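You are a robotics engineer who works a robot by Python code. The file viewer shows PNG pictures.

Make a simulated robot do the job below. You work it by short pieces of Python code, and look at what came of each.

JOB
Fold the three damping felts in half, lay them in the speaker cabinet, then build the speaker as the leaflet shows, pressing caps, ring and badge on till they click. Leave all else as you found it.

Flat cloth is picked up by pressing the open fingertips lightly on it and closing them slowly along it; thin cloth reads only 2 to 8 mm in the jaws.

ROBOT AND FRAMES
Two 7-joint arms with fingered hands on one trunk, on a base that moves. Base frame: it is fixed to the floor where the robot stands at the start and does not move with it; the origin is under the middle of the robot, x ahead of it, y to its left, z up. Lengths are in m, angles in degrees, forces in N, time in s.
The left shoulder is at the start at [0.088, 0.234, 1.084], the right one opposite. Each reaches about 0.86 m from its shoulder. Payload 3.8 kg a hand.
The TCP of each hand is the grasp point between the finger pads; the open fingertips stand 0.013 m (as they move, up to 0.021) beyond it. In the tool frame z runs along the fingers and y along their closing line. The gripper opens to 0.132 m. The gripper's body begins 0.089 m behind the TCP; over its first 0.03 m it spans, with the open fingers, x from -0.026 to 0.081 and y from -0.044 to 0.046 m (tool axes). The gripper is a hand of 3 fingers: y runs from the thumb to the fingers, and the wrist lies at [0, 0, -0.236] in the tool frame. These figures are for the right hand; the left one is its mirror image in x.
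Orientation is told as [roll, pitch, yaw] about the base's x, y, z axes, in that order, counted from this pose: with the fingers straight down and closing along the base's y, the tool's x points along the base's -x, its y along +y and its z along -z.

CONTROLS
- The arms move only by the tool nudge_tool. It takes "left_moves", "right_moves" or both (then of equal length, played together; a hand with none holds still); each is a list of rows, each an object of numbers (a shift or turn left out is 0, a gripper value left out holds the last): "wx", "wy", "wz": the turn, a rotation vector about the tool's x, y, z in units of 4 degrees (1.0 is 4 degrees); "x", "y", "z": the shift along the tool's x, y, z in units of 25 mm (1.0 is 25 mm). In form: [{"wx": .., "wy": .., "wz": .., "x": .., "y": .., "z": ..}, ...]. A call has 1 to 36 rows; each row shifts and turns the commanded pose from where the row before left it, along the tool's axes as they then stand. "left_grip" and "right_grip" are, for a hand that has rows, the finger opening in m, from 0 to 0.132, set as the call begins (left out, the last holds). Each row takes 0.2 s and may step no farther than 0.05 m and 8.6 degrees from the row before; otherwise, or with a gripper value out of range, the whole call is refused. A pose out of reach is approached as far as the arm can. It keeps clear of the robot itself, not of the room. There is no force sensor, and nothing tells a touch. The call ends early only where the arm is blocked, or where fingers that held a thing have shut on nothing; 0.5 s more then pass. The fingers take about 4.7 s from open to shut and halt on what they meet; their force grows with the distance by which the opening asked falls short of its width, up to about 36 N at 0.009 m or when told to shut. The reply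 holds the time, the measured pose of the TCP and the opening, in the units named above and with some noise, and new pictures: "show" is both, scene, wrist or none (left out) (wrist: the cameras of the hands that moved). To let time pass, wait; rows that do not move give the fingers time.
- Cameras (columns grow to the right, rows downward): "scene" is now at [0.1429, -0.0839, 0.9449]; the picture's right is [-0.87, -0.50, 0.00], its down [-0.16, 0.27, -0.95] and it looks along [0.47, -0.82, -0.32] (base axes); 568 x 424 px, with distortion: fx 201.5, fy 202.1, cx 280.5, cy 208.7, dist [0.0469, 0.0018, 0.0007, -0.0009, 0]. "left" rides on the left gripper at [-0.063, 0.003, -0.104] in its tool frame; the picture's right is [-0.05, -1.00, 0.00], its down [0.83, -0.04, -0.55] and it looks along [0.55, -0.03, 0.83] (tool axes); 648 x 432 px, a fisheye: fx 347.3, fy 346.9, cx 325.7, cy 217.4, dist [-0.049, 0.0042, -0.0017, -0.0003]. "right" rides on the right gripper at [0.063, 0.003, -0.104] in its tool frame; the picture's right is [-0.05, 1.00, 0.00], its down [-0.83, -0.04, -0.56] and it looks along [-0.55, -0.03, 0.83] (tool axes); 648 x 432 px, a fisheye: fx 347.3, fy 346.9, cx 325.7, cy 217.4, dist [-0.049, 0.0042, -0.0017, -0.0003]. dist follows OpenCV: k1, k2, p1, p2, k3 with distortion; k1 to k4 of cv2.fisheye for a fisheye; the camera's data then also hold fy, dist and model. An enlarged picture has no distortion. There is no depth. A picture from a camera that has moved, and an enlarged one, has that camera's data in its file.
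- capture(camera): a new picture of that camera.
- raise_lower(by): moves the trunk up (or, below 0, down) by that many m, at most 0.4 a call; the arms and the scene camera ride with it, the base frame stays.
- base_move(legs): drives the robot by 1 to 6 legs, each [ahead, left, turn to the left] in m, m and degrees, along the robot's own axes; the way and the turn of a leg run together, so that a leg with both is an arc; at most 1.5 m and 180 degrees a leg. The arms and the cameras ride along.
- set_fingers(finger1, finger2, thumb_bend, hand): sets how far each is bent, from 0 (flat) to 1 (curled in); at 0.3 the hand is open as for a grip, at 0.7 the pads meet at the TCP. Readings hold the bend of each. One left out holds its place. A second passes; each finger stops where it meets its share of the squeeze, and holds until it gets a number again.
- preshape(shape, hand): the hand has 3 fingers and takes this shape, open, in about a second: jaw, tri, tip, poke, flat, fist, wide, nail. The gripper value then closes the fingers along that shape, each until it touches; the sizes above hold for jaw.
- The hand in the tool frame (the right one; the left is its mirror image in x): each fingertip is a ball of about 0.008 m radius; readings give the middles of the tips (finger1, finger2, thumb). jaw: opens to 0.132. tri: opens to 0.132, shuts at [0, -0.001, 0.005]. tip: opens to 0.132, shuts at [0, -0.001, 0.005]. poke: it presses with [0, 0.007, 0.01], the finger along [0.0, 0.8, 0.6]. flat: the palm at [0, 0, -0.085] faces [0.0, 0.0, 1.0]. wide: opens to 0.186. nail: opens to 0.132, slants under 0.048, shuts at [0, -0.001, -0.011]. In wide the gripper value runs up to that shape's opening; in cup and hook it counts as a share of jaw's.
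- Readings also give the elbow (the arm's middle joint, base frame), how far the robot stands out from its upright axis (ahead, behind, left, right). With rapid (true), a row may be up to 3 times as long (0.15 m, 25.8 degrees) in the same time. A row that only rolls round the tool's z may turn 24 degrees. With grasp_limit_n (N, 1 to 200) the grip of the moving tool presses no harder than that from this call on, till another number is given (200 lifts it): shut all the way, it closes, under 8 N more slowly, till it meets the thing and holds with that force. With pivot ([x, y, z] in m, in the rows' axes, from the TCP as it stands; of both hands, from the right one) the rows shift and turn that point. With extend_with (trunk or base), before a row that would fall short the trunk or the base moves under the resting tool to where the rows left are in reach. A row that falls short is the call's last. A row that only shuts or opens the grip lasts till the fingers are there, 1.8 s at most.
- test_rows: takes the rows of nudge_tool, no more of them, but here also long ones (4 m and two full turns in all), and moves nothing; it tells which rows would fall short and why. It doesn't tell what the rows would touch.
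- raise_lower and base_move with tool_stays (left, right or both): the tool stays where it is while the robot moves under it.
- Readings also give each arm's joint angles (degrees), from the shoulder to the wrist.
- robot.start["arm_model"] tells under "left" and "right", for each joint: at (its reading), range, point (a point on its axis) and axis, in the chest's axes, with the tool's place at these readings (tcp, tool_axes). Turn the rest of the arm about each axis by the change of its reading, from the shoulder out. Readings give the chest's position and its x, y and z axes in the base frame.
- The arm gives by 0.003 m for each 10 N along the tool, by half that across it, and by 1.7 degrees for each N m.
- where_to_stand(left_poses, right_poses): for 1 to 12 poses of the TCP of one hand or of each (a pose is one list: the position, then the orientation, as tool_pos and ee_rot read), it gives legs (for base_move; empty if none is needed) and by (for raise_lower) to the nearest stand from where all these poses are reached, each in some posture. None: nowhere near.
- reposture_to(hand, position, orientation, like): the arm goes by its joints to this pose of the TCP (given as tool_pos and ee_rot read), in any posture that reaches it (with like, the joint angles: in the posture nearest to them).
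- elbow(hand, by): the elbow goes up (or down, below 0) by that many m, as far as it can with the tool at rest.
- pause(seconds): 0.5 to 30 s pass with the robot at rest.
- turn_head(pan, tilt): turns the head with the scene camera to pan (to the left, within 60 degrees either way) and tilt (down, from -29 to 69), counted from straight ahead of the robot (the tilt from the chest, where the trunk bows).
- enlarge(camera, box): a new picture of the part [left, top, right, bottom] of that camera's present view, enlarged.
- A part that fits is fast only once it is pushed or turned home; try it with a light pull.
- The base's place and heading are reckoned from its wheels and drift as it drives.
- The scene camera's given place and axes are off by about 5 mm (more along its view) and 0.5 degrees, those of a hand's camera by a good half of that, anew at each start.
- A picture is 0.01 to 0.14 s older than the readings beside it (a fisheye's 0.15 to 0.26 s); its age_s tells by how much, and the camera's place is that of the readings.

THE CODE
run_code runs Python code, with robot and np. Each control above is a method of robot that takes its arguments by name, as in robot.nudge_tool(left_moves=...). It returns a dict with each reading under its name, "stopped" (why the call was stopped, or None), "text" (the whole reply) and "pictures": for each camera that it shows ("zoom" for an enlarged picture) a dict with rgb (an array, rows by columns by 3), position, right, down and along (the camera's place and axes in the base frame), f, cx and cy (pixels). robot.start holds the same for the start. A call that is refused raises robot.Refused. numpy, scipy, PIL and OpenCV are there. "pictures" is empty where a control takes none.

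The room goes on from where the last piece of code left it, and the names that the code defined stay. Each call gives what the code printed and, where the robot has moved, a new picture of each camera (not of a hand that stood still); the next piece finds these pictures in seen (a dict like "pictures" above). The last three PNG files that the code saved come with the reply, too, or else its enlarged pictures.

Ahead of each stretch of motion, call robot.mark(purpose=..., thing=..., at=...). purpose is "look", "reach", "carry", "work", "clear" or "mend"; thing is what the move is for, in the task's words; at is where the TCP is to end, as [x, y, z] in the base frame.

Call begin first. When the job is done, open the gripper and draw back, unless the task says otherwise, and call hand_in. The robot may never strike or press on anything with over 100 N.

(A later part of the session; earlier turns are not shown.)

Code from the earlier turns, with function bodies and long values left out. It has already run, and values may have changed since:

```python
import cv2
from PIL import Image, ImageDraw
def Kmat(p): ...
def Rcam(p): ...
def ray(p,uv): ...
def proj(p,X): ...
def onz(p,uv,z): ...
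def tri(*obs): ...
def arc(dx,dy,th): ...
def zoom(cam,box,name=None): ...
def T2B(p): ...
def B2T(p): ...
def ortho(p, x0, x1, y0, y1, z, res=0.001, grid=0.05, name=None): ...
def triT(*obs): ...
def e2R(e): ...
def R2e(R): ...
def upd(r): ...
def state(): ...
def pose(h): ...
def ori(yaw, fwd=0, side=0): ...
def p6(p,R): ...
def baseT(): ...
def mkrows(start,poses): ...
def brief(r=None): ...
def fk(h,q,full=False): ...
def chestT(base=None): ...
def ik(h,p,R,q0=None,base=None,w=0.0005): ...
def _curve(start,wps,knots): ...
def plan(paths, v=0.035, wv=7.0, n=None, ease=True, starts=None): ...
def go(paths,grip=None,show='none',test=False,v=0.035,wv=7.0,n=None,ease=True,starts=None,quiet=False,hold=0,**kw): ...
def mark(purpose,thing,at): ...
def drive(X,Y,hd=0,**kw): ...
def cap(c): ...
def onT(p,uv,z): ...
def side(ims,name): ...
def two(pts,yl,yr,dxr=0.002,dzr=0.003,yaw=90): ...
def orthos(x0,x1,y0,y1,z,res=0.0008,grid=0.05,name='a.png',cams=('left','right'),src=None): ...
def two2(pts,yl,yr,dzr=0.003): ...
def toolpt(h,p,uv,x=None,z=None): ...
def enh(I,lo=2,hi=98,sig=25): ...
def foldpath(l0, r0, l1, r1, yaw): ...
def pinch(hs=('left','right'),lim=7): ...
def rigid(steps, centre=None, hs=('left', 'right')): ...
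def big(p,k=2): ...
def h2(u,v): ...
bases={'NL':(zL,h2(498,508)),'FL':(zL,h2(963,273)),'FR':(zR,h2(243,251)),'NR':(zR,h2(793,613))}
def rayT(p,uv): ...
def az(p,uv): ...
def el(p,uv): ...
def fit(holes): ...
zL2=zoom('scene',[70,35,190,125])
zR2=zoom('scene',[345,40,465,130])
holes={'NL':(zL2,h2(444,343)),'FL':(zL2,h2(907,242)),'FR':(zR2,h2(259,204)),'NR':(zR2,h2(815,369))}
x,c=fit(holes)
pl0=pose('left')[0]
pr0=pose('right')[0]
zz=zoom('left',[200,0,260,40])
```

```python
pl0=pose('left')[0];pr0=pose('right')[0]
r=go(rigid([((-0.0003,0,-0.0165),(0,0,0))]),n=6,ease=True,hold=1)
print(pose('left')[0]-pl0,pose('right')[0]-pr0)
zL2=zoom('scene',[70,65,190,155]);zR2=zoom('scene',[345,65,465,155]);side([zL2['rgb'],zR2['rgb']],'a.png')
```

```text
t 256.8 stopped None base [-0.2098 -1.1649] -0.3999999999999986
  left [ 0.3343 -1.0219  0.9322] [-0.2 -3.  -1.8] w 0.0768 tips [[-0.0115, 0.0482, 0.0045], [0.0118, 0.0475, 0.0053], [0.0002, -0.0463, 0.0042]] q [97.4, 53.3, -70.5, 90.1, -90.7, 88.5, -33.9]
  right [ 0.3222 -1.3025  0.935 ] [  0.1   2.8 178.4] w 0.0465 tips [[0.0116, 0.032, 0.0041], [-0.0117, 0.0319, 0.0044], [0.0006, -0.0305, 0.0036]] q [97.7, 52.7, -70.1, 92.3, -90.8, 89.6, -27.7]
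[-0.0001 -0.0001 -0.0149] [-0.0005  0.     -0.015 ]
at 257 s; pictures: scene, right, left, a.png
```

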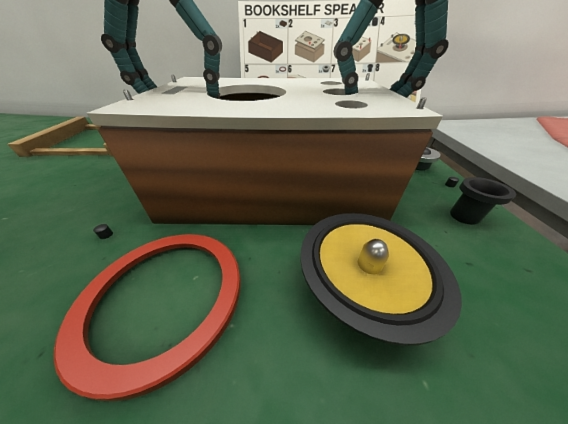

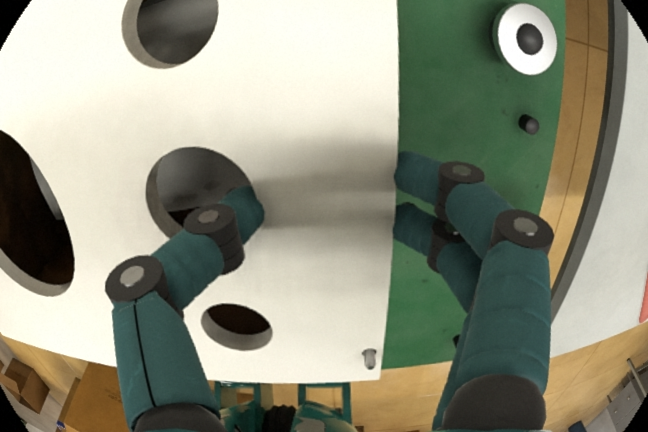

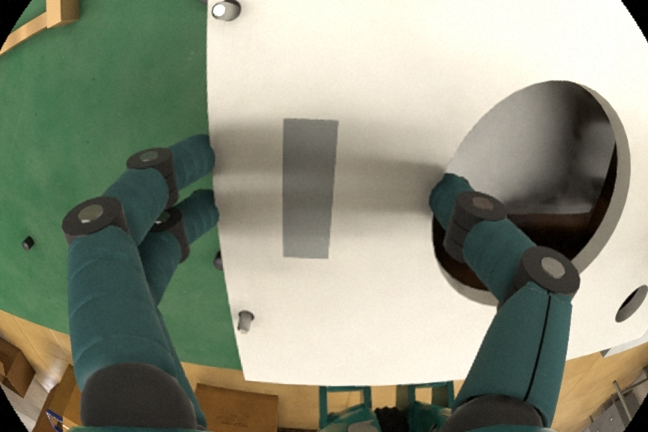

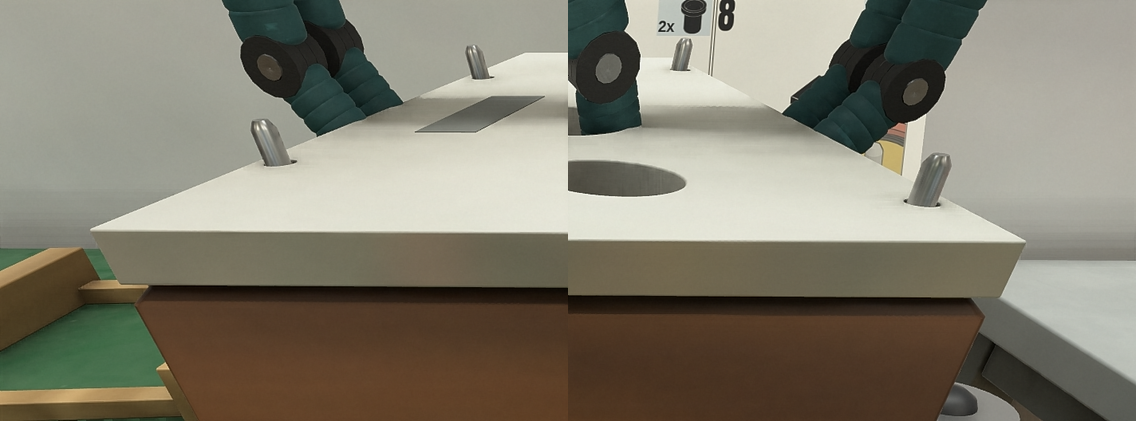

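```python
mark('clear','baffle',[0.32,-1.01,0.99])
r=upd(robot.nudge_tool(left_moves=[dict(z=0)],right_moves=[dict(z=0)],left_grip=0.09,right_grip=0.058));brief()
pl,Rl=pose('left');pr,Rr=pose('right')
r=go({'left':[(pl+[0,0,0.03],Rl),(pl+[-0.012,0.02,0.062],ori(8,2))],'right':[(pr+[0,0,0.03],Rr),(pr+[0.004,-0.025,0.062],ori(179,2))]},v=0.018)
S15={c:cap(c) for c in ('scene','left','right')}
```

```text
t 257.9 stopped None base [-0.2098 -1.1649] -0.3999999999999986
  left [ 0.3342 -1.022   0.9305] [-0.2 -3.  -1.8] w 0.0897 tips [[-0.0124, 0.0534, 0.0048], [0.0123, 0.0536, 0.0061], [-0.0005, -0.0541, 0.0033]] q [97.3, 53.3, -70.5, 90.1, -90.8, 88.4, -33.9]
  right [ 0.3222 -1.3024  0.9338] [  0.1   2.8 178.5] w 0.0573 tips [[0.012, 0.0371, 0.0058], [-0.0121, 0.0365, 0.0055], [-0.0002, -0.0371, 0.0034]] q [97.6, 52.7, -70.1, 92.3, -90.9, 89.5, -27.8]
t 259.6 stopped None base [-0.2098 -1.1649] -0.3999999999999986
  left [ 0.3219 -1.0018  0.9936] [-0.2 -2.4  8. ] w 0.09 tips [[-0.0124, 0.0534, 0.0048], [0.0123, 0.0536, 0.0061], [-0.0005, -0.0541, 0.0033]] q [101.7, 58.0, -67.5, 92.2, -85.5, 94.7, -24.9]
  right [ 0.3261 -1.3269  0.9963] [  0.    2.4 179. ] w 0.0573 tips [[0.012, 0.0371, 0.0058], [-0.0121, 0.0365, 0.0055], [-0.0002, -0.0371, 0.0034]] q [101.9, 56.5, -66.9, 90.5, -85.9, 95.4, -32.2]
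at 260 s; pictures: scene, right, left
```

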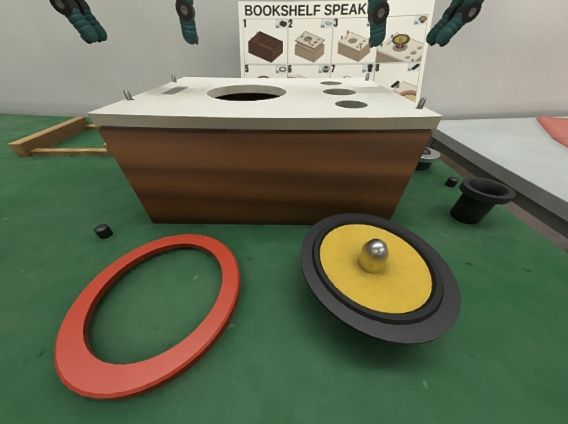

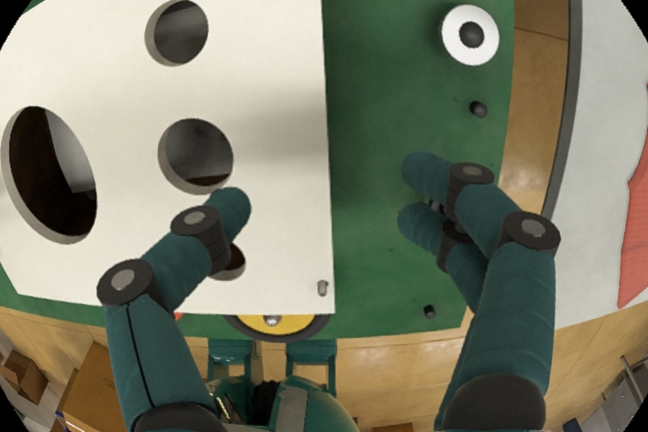

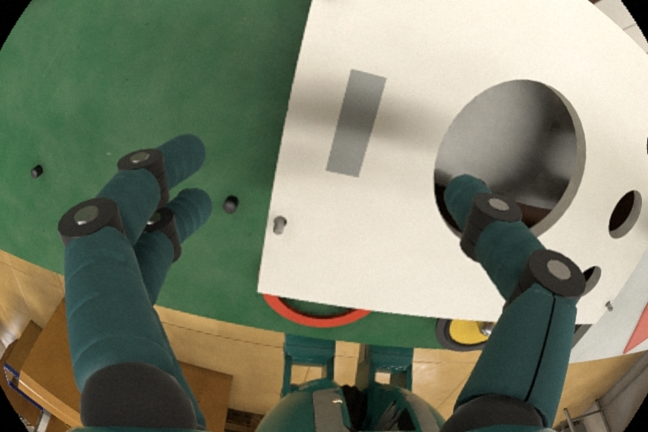

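```python
sc,le,ri=S15['scene'],S15['left'],S15['right']
za=zoom('scene',[85,215,125,245]);zb=zoom('scene',[410,140,520,225]);zc=zoom('right',[430,0,510,130]);zd=zoom('left',[215,188,247,220])
side([za['rgb'],zb['rgb']],'a.png');side([zc['rgb'],zd['rgb']],'b.png')
print('cap2',triT((sc,(103,231)),(le,(231,204))),'cap1',onT(le,(37,172),0.787))
print('cap4',triT((sc,(452,181)),(ri,(478,109))),'cap3',onT(ri,(430,312),0.787))
print('tweeter',triT((sc,(427,150)),(ri,(471,35))))
```

```text
cap2 (array([ 0.186 , -0.9237,  0.785 ]), [0.0021, 0.0021]) cap1 [ 0.189 -0.636  0.787]
cap4 (array([ 0.3068, -1.4776,  0.7895]), [0.002, 0.002]) cap3 [ 0.0295 -1.4511  0.787 ]
tweeter (array([ 0.3804, -1.4588,  0.8162]), [0.0042, 0.0042])
at 260 s; pictures: a.png, b.png
```

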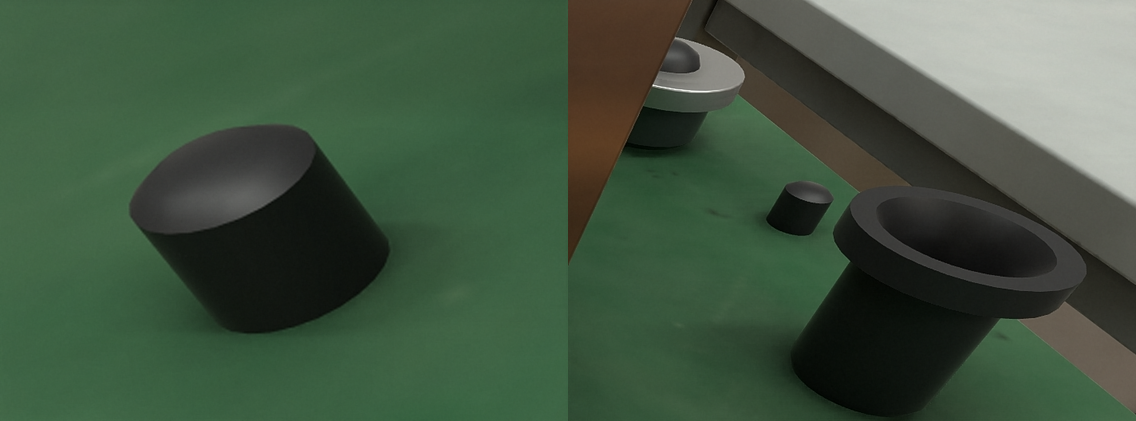

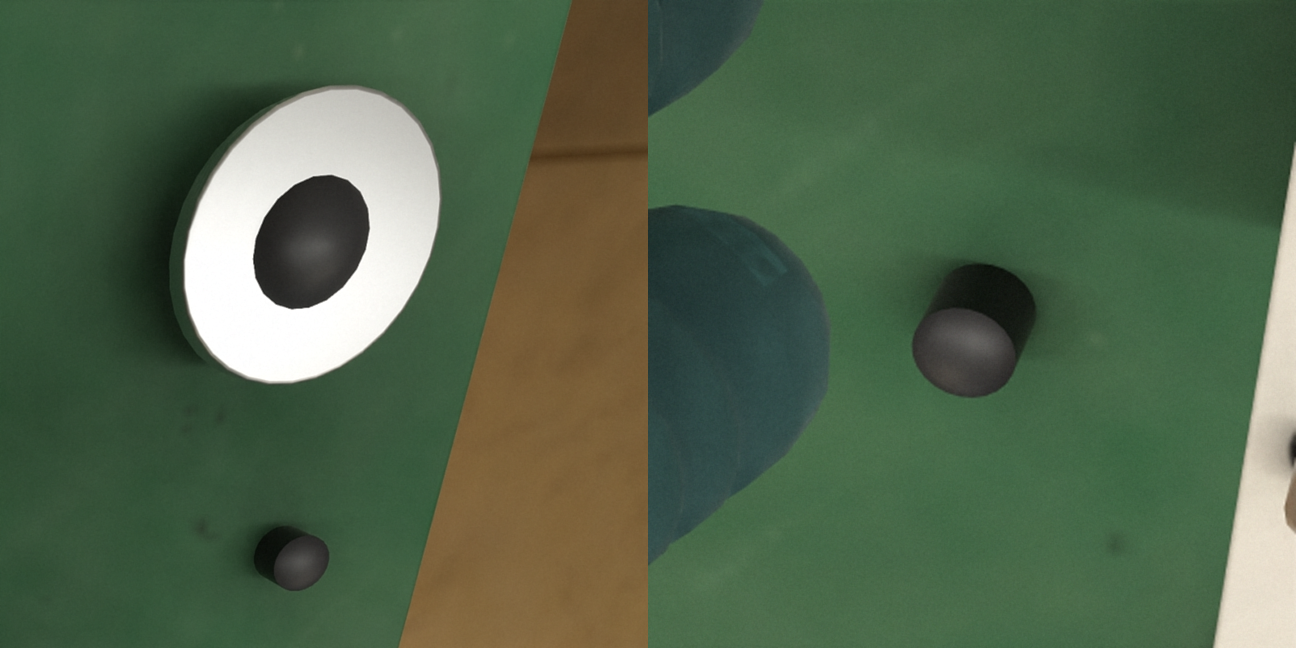

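```python
def circ(p,uvs,z):
    P=np.array([onT(p,uv,z)[:2] for uv in uvs]);A=np.c_[2*P,np.ones(len(P))];s=np.linalg.lstsq(A,(P**2).sum(1),rcond=None)[0]
    rad=np.sqrt(s[2]+s[:2]@s[:2]); return s[:2],round(2*rad,4),round(float(np.std(np.linalg.norm(P-s[:2],axis=1))),4)
print('top',triT((za,(222,179)),(zd,(964-648,352))),'bot',triT((za,(305,283)),(zd,(985-648,308))))
print(circ(zd,[(265,345),(316,309),(367,358),(322,396),(280,383),(350,325)],0.794))
print('tweeter',circ(zc,[(350,86),(440,200),(390,320),(275,383),(183,270),(230,145)],0.810))
print('cap4',triT((zb,(808-568,192)),(zc,(302,562))))
pts=[(850-568,212),(905-568,186),(1010-568,205),(1086-568,266),(1040-568,291),(920-568,272)]
print('port2',circ(zb,pts,0.828),circ(zb,[(792-568,362),(830-568,402),(890-568,416),(925-568,408)],0.779))
P={'left':[([0.24,-0.93,0.985],ori(55,0)),([0.186,-0.918,0.90],ori(92)),([0.185,-0.924,0.83],ori(95)),([0.185,-0.924,0.795],ori(95))],
   'right':[([0.32,-1.44,0.985],ori(176)),([0.308,-1.476,0.90],ori(172)),([0.307,-1.477,0.83],ori(170)),([0.307,-1.477,0.798],ori(170))]}
t=go(P,test=True)
```

```text
top (array([ 0.1855, -0.9241,  0.7917]), [0.0018, 0.0018]) bot (array([ 0.1852, -0.9242,  0.7772]), [0.0014, 0.0014])
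(array([ 0.188, -0.926]), np.float64(0.0148), 0.0002)
tweeter (array([ 0.3826, -1.4578]), np.float64(0.0565), 0.0003)
cap4 (array([ 0.3067, -1.4783,  0.7948]), [0.0013, 0.0013])
port2 (array([ 0.2301, -1.4581]), np.float64(0.0569), 0.0018) (array([ 0.2219, -1.4496]), np.float64(0.0346), 0.0007)
17 rows: every row is in reach
left fingertips at the last pose, as now bent (base frame): [[0.211, -1.339, 0.789], [0.206, -1.362, 0.789], [0.312, -1.377, 0.791]]
right fingertips at the last pose, as now bent (base frame): [[0.186, -1.964, 0.792], [0.165, -1.953, 0.793], [0.212, -1.894, 0.794]]
at 260 s; pictures: scene
```

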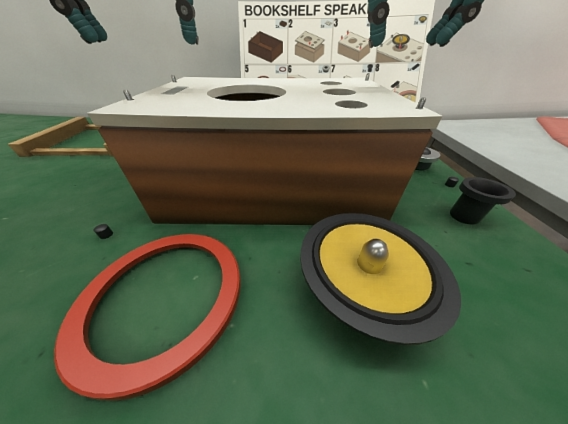

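```python
mark('reach','caps',[0.185,-0.924,0.795])
P={h:P[h][:3] for h in P}
r=go(P,grip=0.034,v=0.03)
a=zoom('left',[250,100,400,250]);b=zoom('right',[250,100,400,250]);side([a['rgb'],b['rgb']],'a.png');ZC=(a,b)
```

```text
t 263.3 stopped None base [-0.2098 -1.1649] -0.3999999999999986
  left [ 0.1848 -0.9237  0.8298] [ 0.3  0.2 94.8] w 0.0351 tips [[-0.0124, 0.0255, 0.005], [0.0125, 0.0246, 0.0043], [-0.0002, -0.0247, 0.0038]] q [80.8, 76.2, -76.6, 122.9, -98.4, 74.5, 71.2]
  right [ 0.3065 -1.4773  0.83  ] [  0.1  -0.3 170.4] w 0.0339 tips [[0.0122, 0.0252, 0.0046], [-0.0116, 0.0248, 0.005], [-0.0004, -0.0265, 0.0044]] q [80.3, 69.9, -71.2, 91.9, -92.6, 77.8, -40.3]
at 263 s; pictures: scene, right, left, a.png
```

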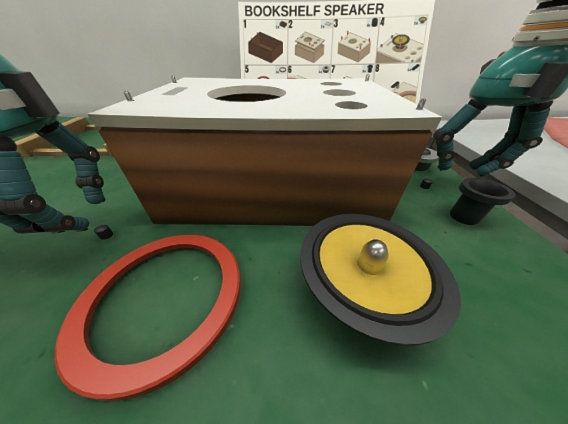

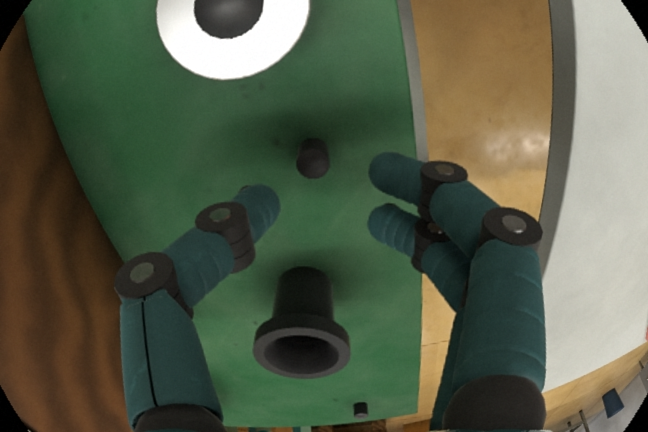

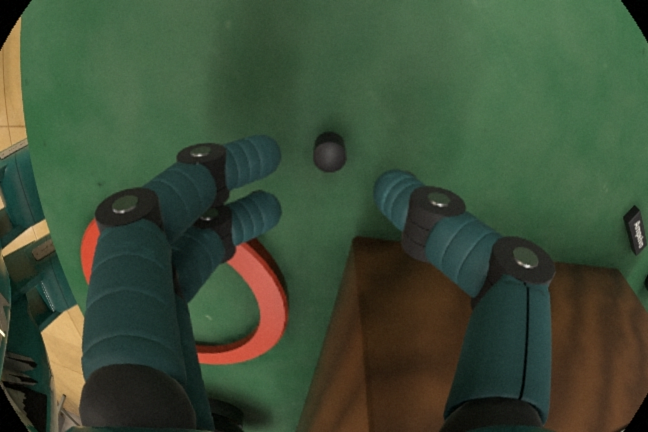

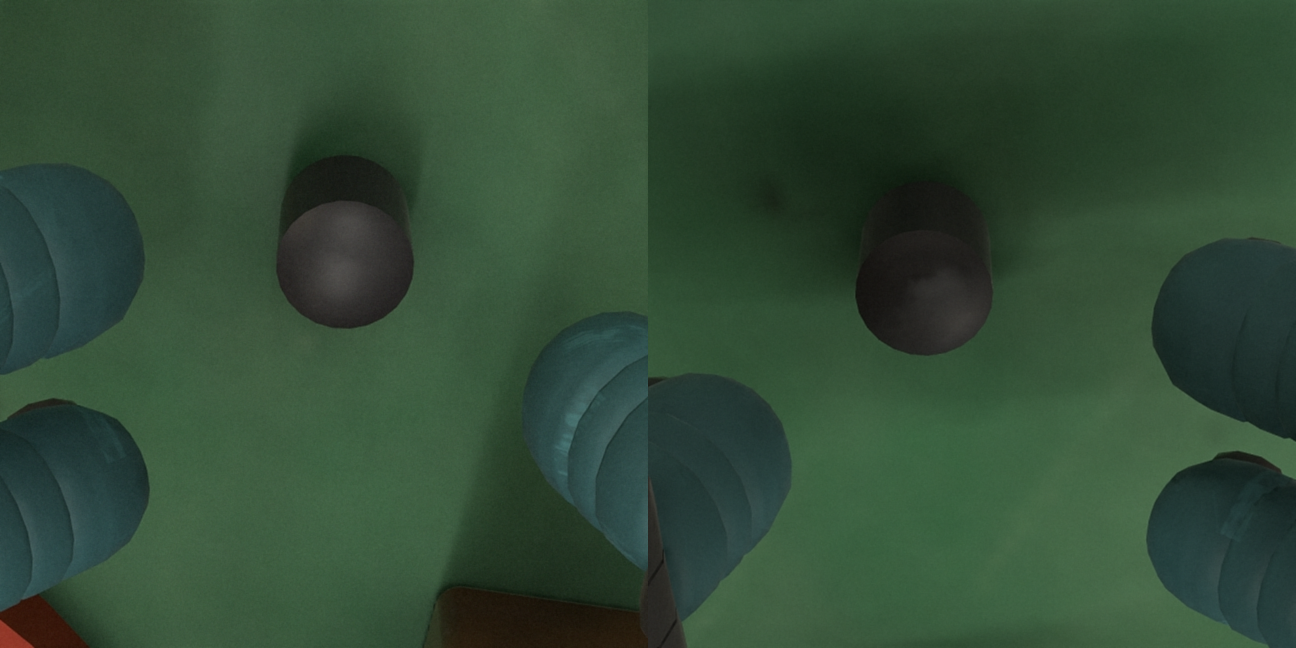

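```python
a,b=ZC
print('L',onT(a,(345,264),0.7935),'R',onT(b,(924-648,292),0.7965))
zz=zoom('scene',[410,140,520,225],'a.png')
print(proj(seen['scene'],T2B([0.307,-1.478,0.787])),onT(seen['scene'],(426,184),0.787))
# fingertip projections as calibration check
for h,p in (('left',a),('right',b)):
    P_,R_=pose(h); print(h,proj(p,T2B(P_+np.array(state()[h+'_fingertips'])@R_.T)))
```

```text
L [ 0.1856 -0.922   0.7935] R [ 0.3066 -1.4729  0.7965]
[[449.625  182.7332]] [ 0.3033 -1.4346  0.787 ]
left [[ 40.418  283.4298]
 [ 64.939  532.414 ]
 [612.6726 442.4255]]
right [[609.3361 284.0218]
 [588.9546 517.8026]
 [ 19.5772 442.0107]]
at 263 s; pictures: a.png
```

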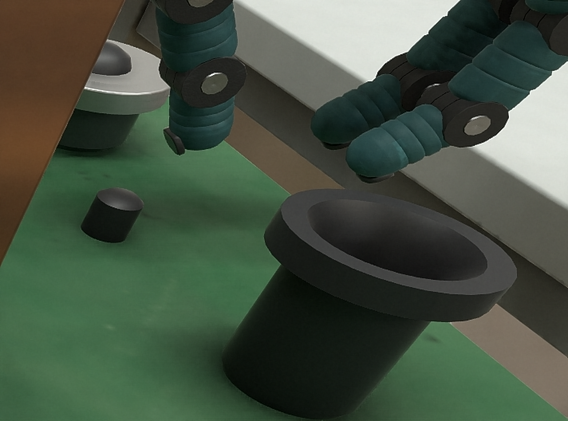

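```python
ri=cap('right');sc=cap('scene');zz=zoom('scene',[410,140,520,225]);z2=zoom('right',[100,60,400,330])
side([ri['rgb'],zz['rgb'],z2['rgb']],'a.png');print(ri['age_s'],sc['age_s'])
```

```text
0.178 0.069
at 263 s; pictures: a.png
```

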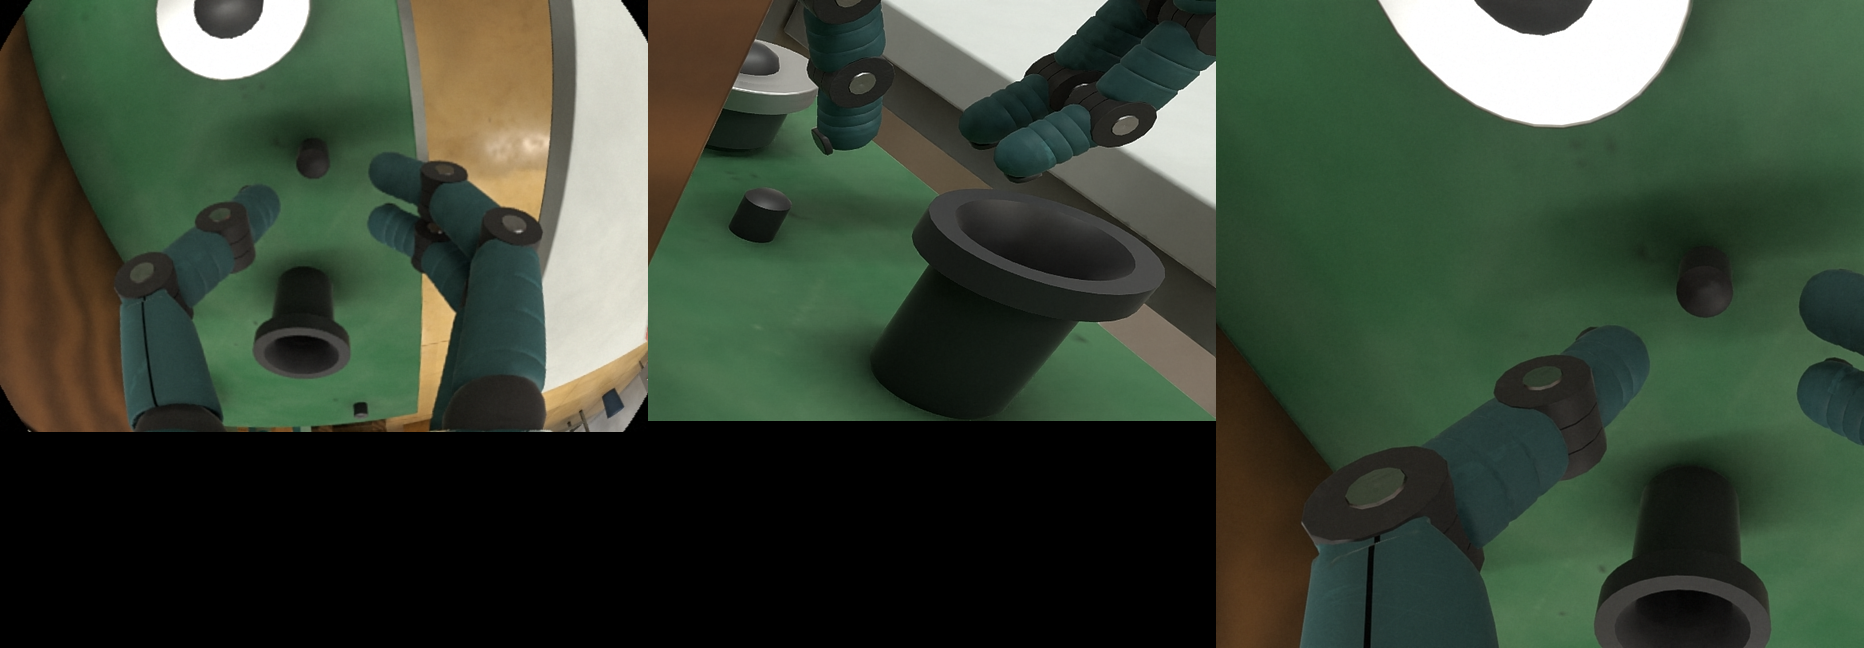

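```python
def marks(p,pts,k=1,col=(255,0,0),rad=4):
    I=big(p,k) if k!=1 else Image.fromarray(p['rgb']); d=ImageDraw.Draw(I)
    for u,v in proj(p,T2B(np.array(pts))):
        u=(u+0.5)*k-0.5;v=(v+0.5)*k-0.5; d.line([(u-rad,v),(u+rad,v)],fill=col); d.line([(u,v-rad),(u,v+rad)],fill=col)
    return I
side([marks(zb,[[0.307,-1.476,0.787],[0.303,-1.435,0.787]]),marks(zz,[[0.307,-1.476,0.787],[0.303,-1.435,0.787]])],'a.png')
for nm,p in (('before',zb),('now',zz)):
    g=p['rgb'].astype(int); m=((g[...,1]-g[...,0])<10)&(g.sum(2)<150)
    n,lab,st,ce=cv2.connectedComponentsWithStats(m[170:250,60:262].astype(np.uint8))
    print(nm,[(ce[i]+[60,170],st[i,4]) for i in range(1,n) if st[i,4]>200],p['f'],p['cx'],p['cy'])
```

```text
before [(array([227.2217, 213.3418]), np.int32(1732))] 1023.2 -611.9 340.4
now [(array([108.3557, 221.566 ]), np.int32(1583))] 1023.2 -611.9 340.4
at 263 s; pictures: a.png
```

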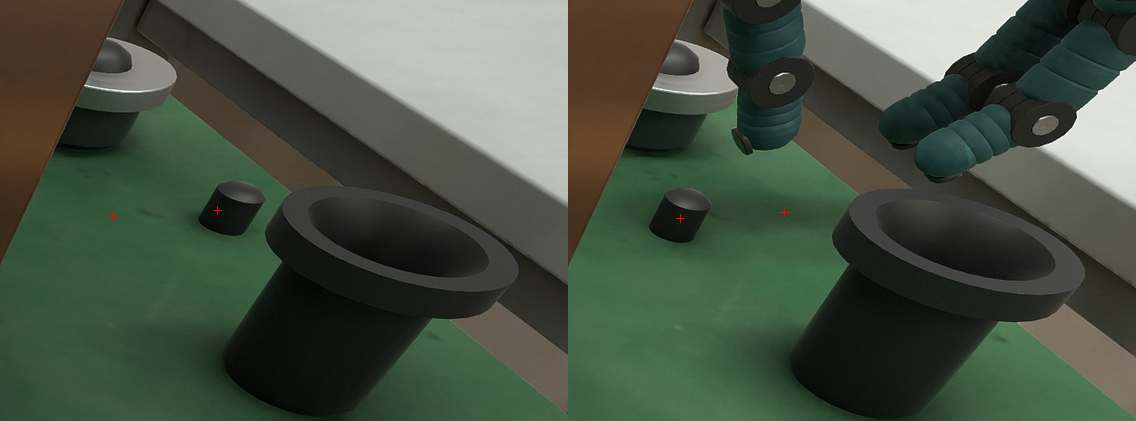

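```python
def capT(h,p,uv,z):
    q=onT(p,uv,z); return q
r=go({'left':[([0.1852,-0.923,0.812],ori(95))],'right':[([0.307,-1.4735,0.815],ori(170))]},v=0.008)
ri=cap('right');zz=zoom('scene',[410,140,520,225]);side([ri['rgb'],zz['rgb']],'a.png')
```

```text
t 264.4 stopped None base [-0.2098 -1.1649] -0.3999999999999986
  left [ 0.1852 -0.9231  0.8115] [-0.2 -0.2 95.3] w 0.0351 tips [[-0.0124, 0.0255, 0.005], [0.0125, 0.0246, 0.0043], [-0.0002, -0.0247, 0.0038]] q [79.0, 74.9, -77.5, 122.1, -101.5, 73.4, 72.4]
  right [ 0.307  -1.4733  0.8152] [  0.    0.2 169.9] w 0.0339 tips [[0.0122, 0.0252, 0.0046], [-0.0116, 0.0248, 0.005], [-0.0004, -0.0265, 0.0044]] q [79.2, 68.8, -71.7, 91.7, -94.1, 76.1, -39.0]
at 264 s; pictures: scene, right, left, a.png
```

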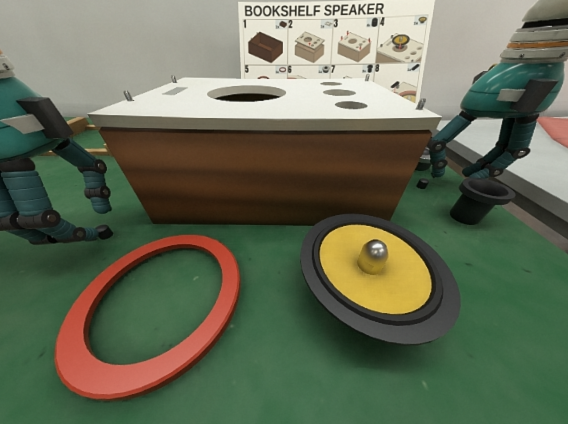

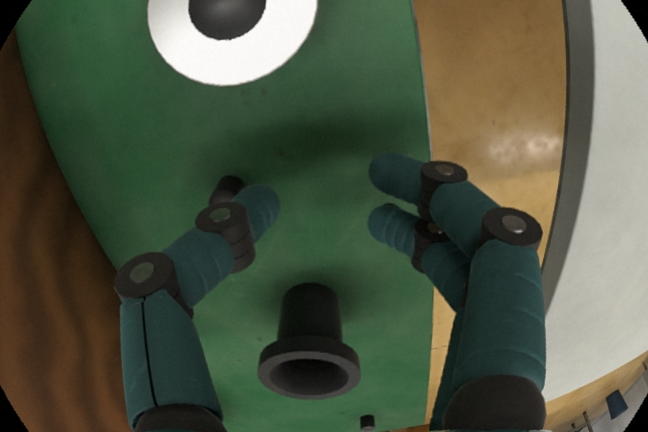

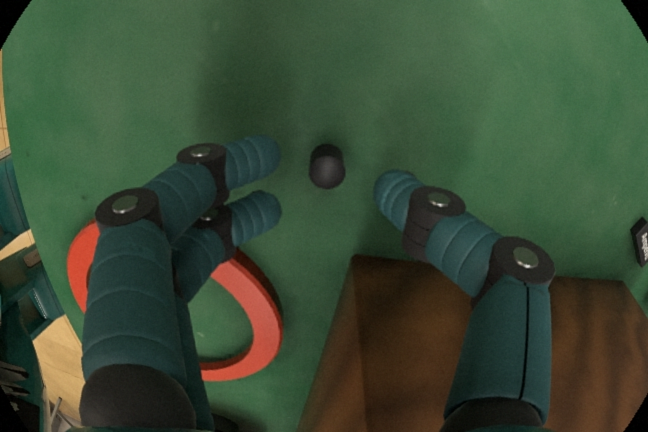

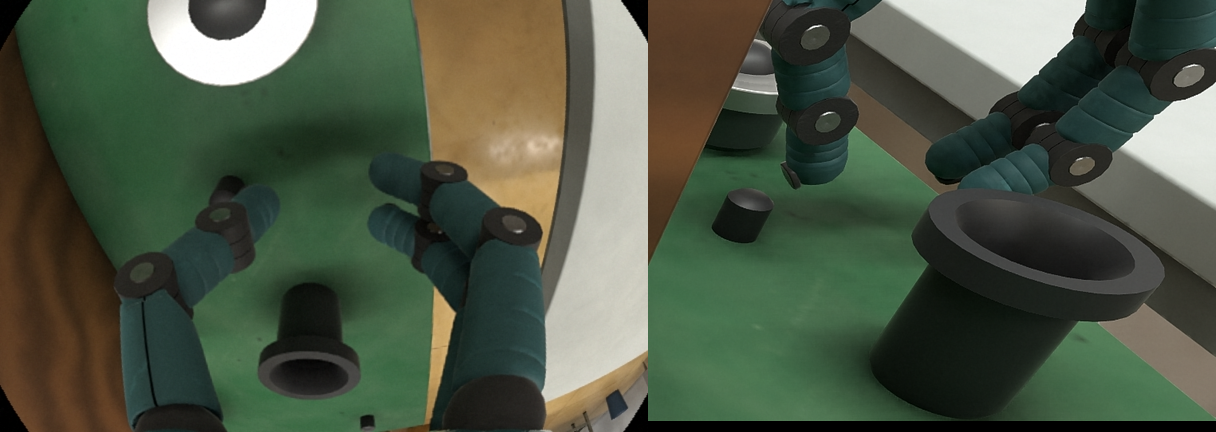

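```python
q,e=triT((zz,(94,216)),(ri,(228,190)));print(q,e,onT(zz,(94,216),0.787),onT(ri,(231,184),0.783))
r=go({'right':[([0.305,-1.455,0.822],ori(171)),([0.303,-1.426,0.818],ori(172))]},v=0.012)
a=zoom('left',[250,100,400,250]);b=zoom('right',[250,100,400,250]);side([a['rgb'],b['rgb']],'a.png');ZC=(a,b)
```

```text
[ 0.3058 -1.4293  0.7864] [0.0006, 0.0006] [ 0.3044 -1.4289  0.787 ] [ 0.3072 -1.4298  0.783 ]
t 266.1 stopped None base [-0.2098 -1.1649] -0.3999999999999986
  left [ 0.1854 -0.923   0.8119] [-0.3 -0.2 95.3] w 0.0351 tips [[-0.0124, 0.0255, 0.005], [0.0125, 0.0246, 0.0043], [-0.0002, -0.0247, 0.0038]] q [79.0, 74.9, -77.5, 122.2, -101.5, 73.4, 72.3]
  right [ 0.3036 -1.4256  0.818 ] [  0.1  -0.1 171.6] w 0.0339 tips [[0.0122, 0.0252, 0.0046], [-0.0116, 0.0248, 0.005], [-0.0004, -0.0265, 0.0044]] q [81.2, 64.2, -71.9, 93.7, -95.5, 78.2, -33.9]
at 266 s; pictures: scene, right, a.png
```

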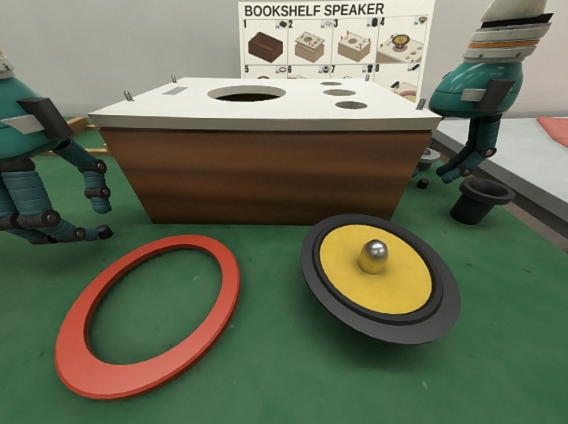

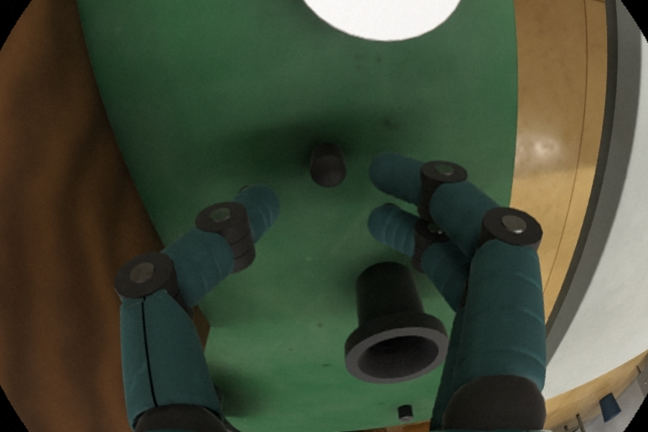

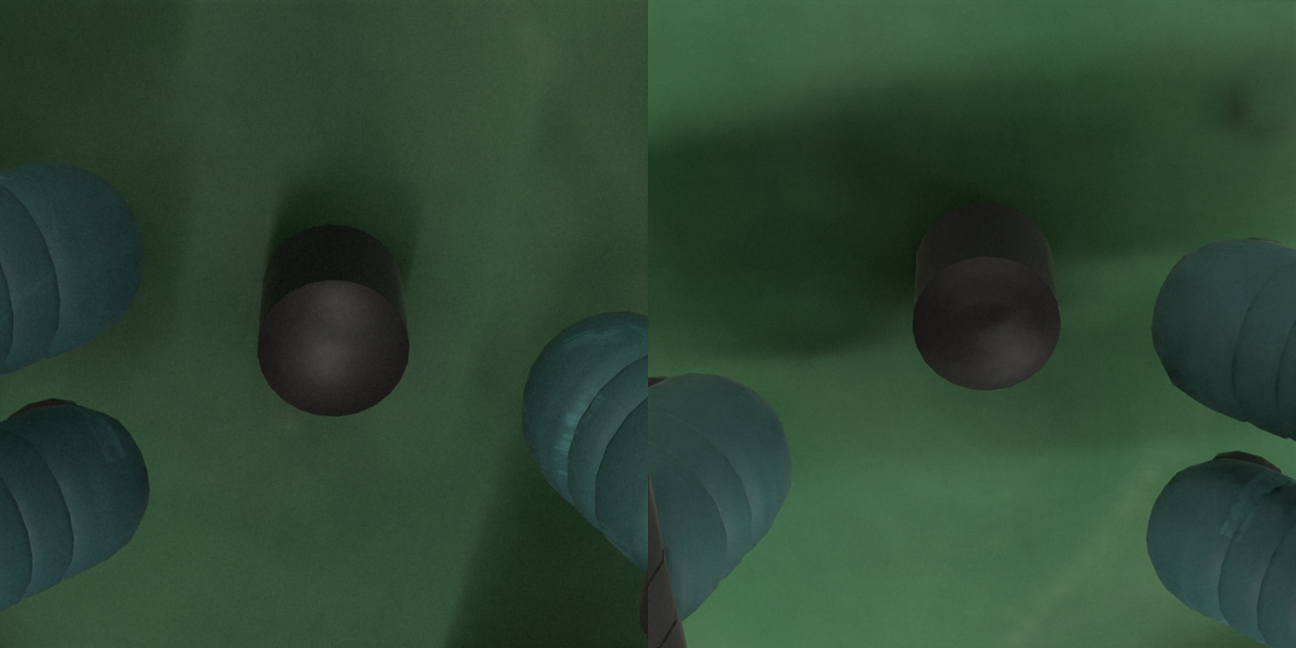

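```python
COR={'left':(0.0,0.0024),'right':(-0.0004,-0.0028)}
def cor(h,p):
    q=dict(p); q['position']=np.array(p['position'])+COR[h][0]*np.array(p['right'])+COR[h][1]*np.array(p['down']); return q
a,b=ZC
cl=onT(cor('left',a),(333,348),0.7935);cr=onT(cor('right',b),(986-648,323),0.7965);print(cl,cr)
def over(c,R,z,yoff=0.003): 
    q=np.array(c)-R@np.array([0,yoff,0]); return ([q[0],q[1],z],R)
r=go({'left':[over(cl,ori(95),0.7945)],'right':[over(cr,ori(172),0.7975)]},v=0.007)
r=pinch(lim=12)
a=zoom('left',[250,120,400,270]);b=zoom('right',[250,120,400,270]);side([a['rgb'],b['rgb']],'a.png');ZC=(a,b)
```

```text
[ 0.1859 -0.925   0.7935] [ 0.3077 -1.428   0.7965]
t 267.5 stopped None base [-0.2098 -1.1649] -0.3999999999999986
  left [ 0.1886 -0.9249  0.7943] [ 0.3  0.3 94.8] w 0.0351 tips [[-0.0124, 0.0255, 0.005], [0.0125, 0.0246, 0.0043], [-0.0002, -0.0247, 0.0038]] q [77.5, 73.2, -78.1, 119.8, -102.7, 72.0, 71.1]
  right [ 0.3075 -1.425   0.7973] [  0.1  -0.1 172.1] w 0.0339 tips [[0.0122, 0.0252, 0.0046], [-0.0116, 0.0248, 0.005], [-0.0004, -0.0265, 0.0044]] q [79.8, 62.4, -72.6, 91.3, -96.9, 76.5, -35.3]
t 269.8 stopped None base [-0.2098 -1.1649] -0.3999999999999986
  left [ 0.1886 -0.9249  0.7945] [ 0.3  0.2 94.8] w 0.0063 tips [[-0.0122, 0.0087, 0.0046], [0.012, 0.0106, 0.005], [-0.0006, -0.0105, 0.0023]] q [77.5, 73.2, -78.1, 119.8, -102.6, 72.0, 71.1]
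  right [ 0.3076 -1.4255  0.797 ] [  0.1  -0.1 172. ] w 0.0048 tips [[0.0118, 0.0119, 0.0056], [-0.0122, 0.0099, 0.0054], [0.0006, -0.0092, 0.0045]] q [79.8, 62.4, -72.6, 91.2, -96.9, 76.5, -35.3]
at 270 s; pictures: scene, right, left, a.png
```

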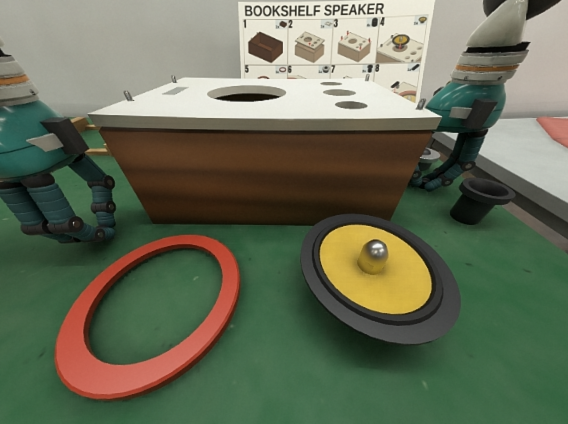

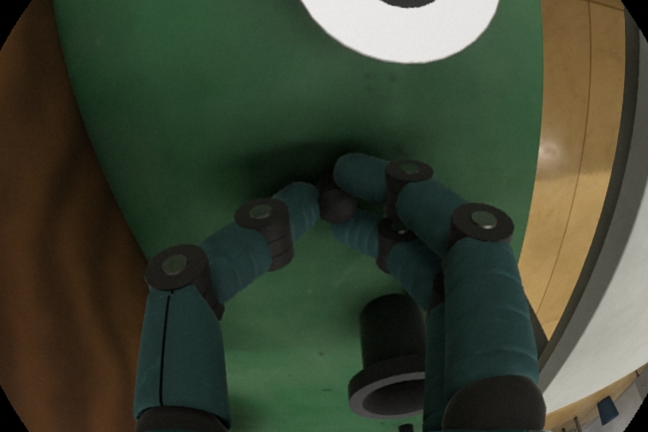

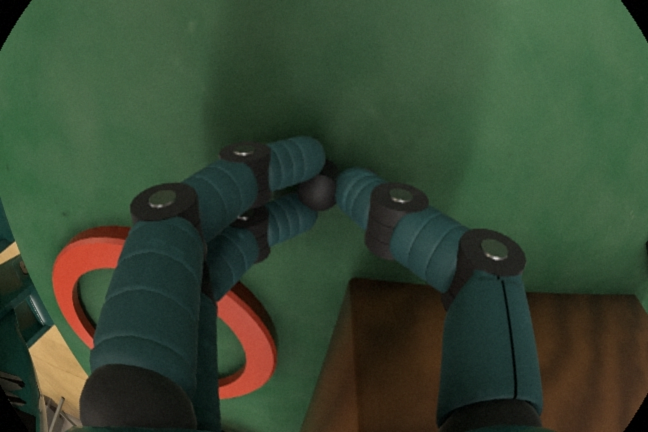

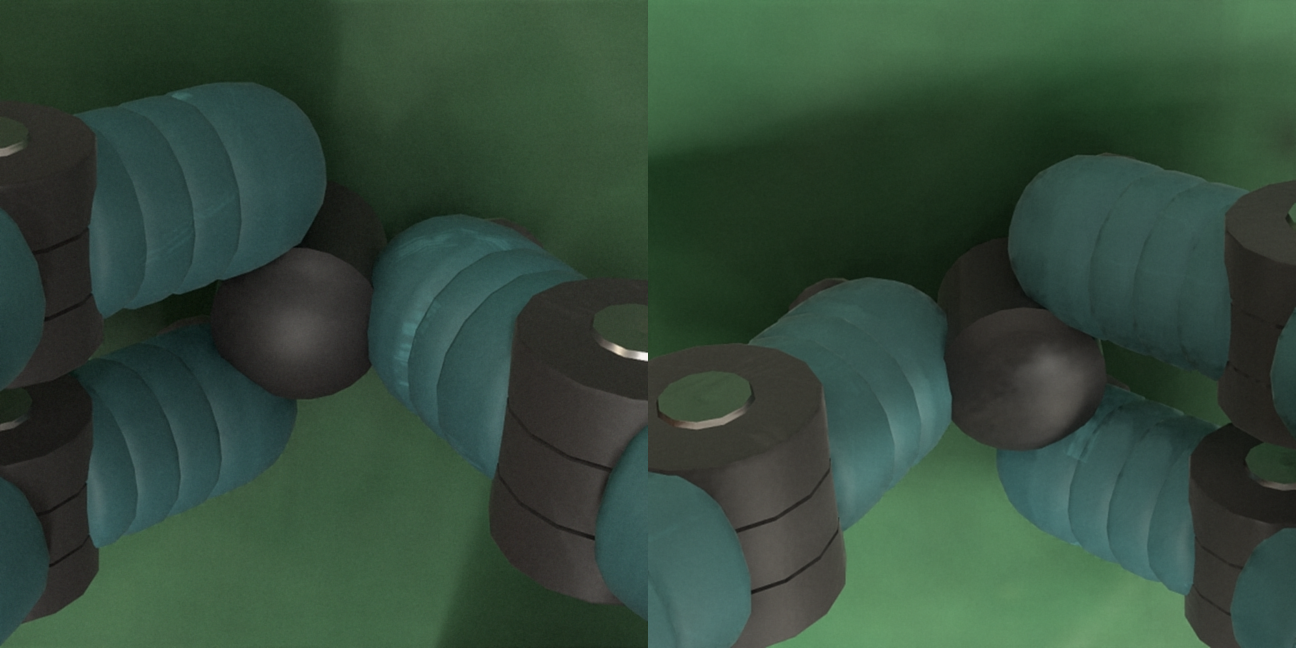

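```python
mark('carry','caps',[0.398,-0.99,0.95])
def at(c,R,yoff=0.005): return (np.array(c)-R@np.array([0,yoff,0]),R)
P={'left':[([0.187,-0.918,0.88],ori(93)),([0.22,-0.915,0.975],ori(72)),([0.34,-0.96,0.99],ori(38)),at([0.398,-0.990,0.966],ori(24))],
   'right':[([0.31,-1.428,0.88],ori(171)),([0.34,-1.415,0.975],ori(168)),([0.40,-1.355,0.992],ori(163)),at([0.426,-1.3245,0.969],ori(160))]}
t=go(P,test=True)
if 'every row' in t['text']:
    r=go(P,v=0.03)
    def capviews(h,pin,k=1):
        sc=cap('scene');u,v=proj(sc,T2B(np.array(pin)+[0,0,0.008]))[0]
        a=zoom('scene',[u-24,v-18,u+24,v+18]); b=zoom(h,[265,125,385,245]); return a,b
    VL=capviews('left',[0.396,-0.986,0.942]);VR=capviews('right',[0.421,-1.323,0.942])
    side([VL[0]['rgb'],VL[1]['rgb']],'a.png');side([VR[0]['rgb'],VR[1]['rgb']],'b.png')
```

```text
14 rows: every row is in reach
left fingertips at the last pose, as now bent (base frame): [[0.451, -1.491, 0.962], [0.427, -1.491, 0.962], [0.441, -1.512, 0.964]]
right fingertips at the last pose, as now bent (base frame): [[0.361, -1.834, 0.965], [0.344, -1.817, 0.965], [0.366, -1.809, 0.966]]
t 273.5 stopped None base [-0.2098 -1.1649] -0.3999999999999986
  left [ 0.4    -0.9946  0.9668] [ 0.2 -0.3 24. ] w 0.0063 tips [[-0.0122, 0.0087, 0.0046], [0.012, 0.0106, 0.005], [-0.0006, -0.0105, 0.0023]] q [102.7, 46.8, -70.8, 65.0, -87.8, 94.0, -25.4]
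  right [ 0.4266 -1.3196  0.9694] [ -0.3   0.4 160.4] w 0.0045 tips [[0.0123, 0.0109, 0.0051], [-0.0122, 0.0084, 0.0037], [0.0004, -0.0097, 0.0049]] q [104.7, 39.2, -70.2, 52.2, -89.6, 94.4, -35.0]
at 273 s; pictures: scene, right, left, a.png, b.png
```

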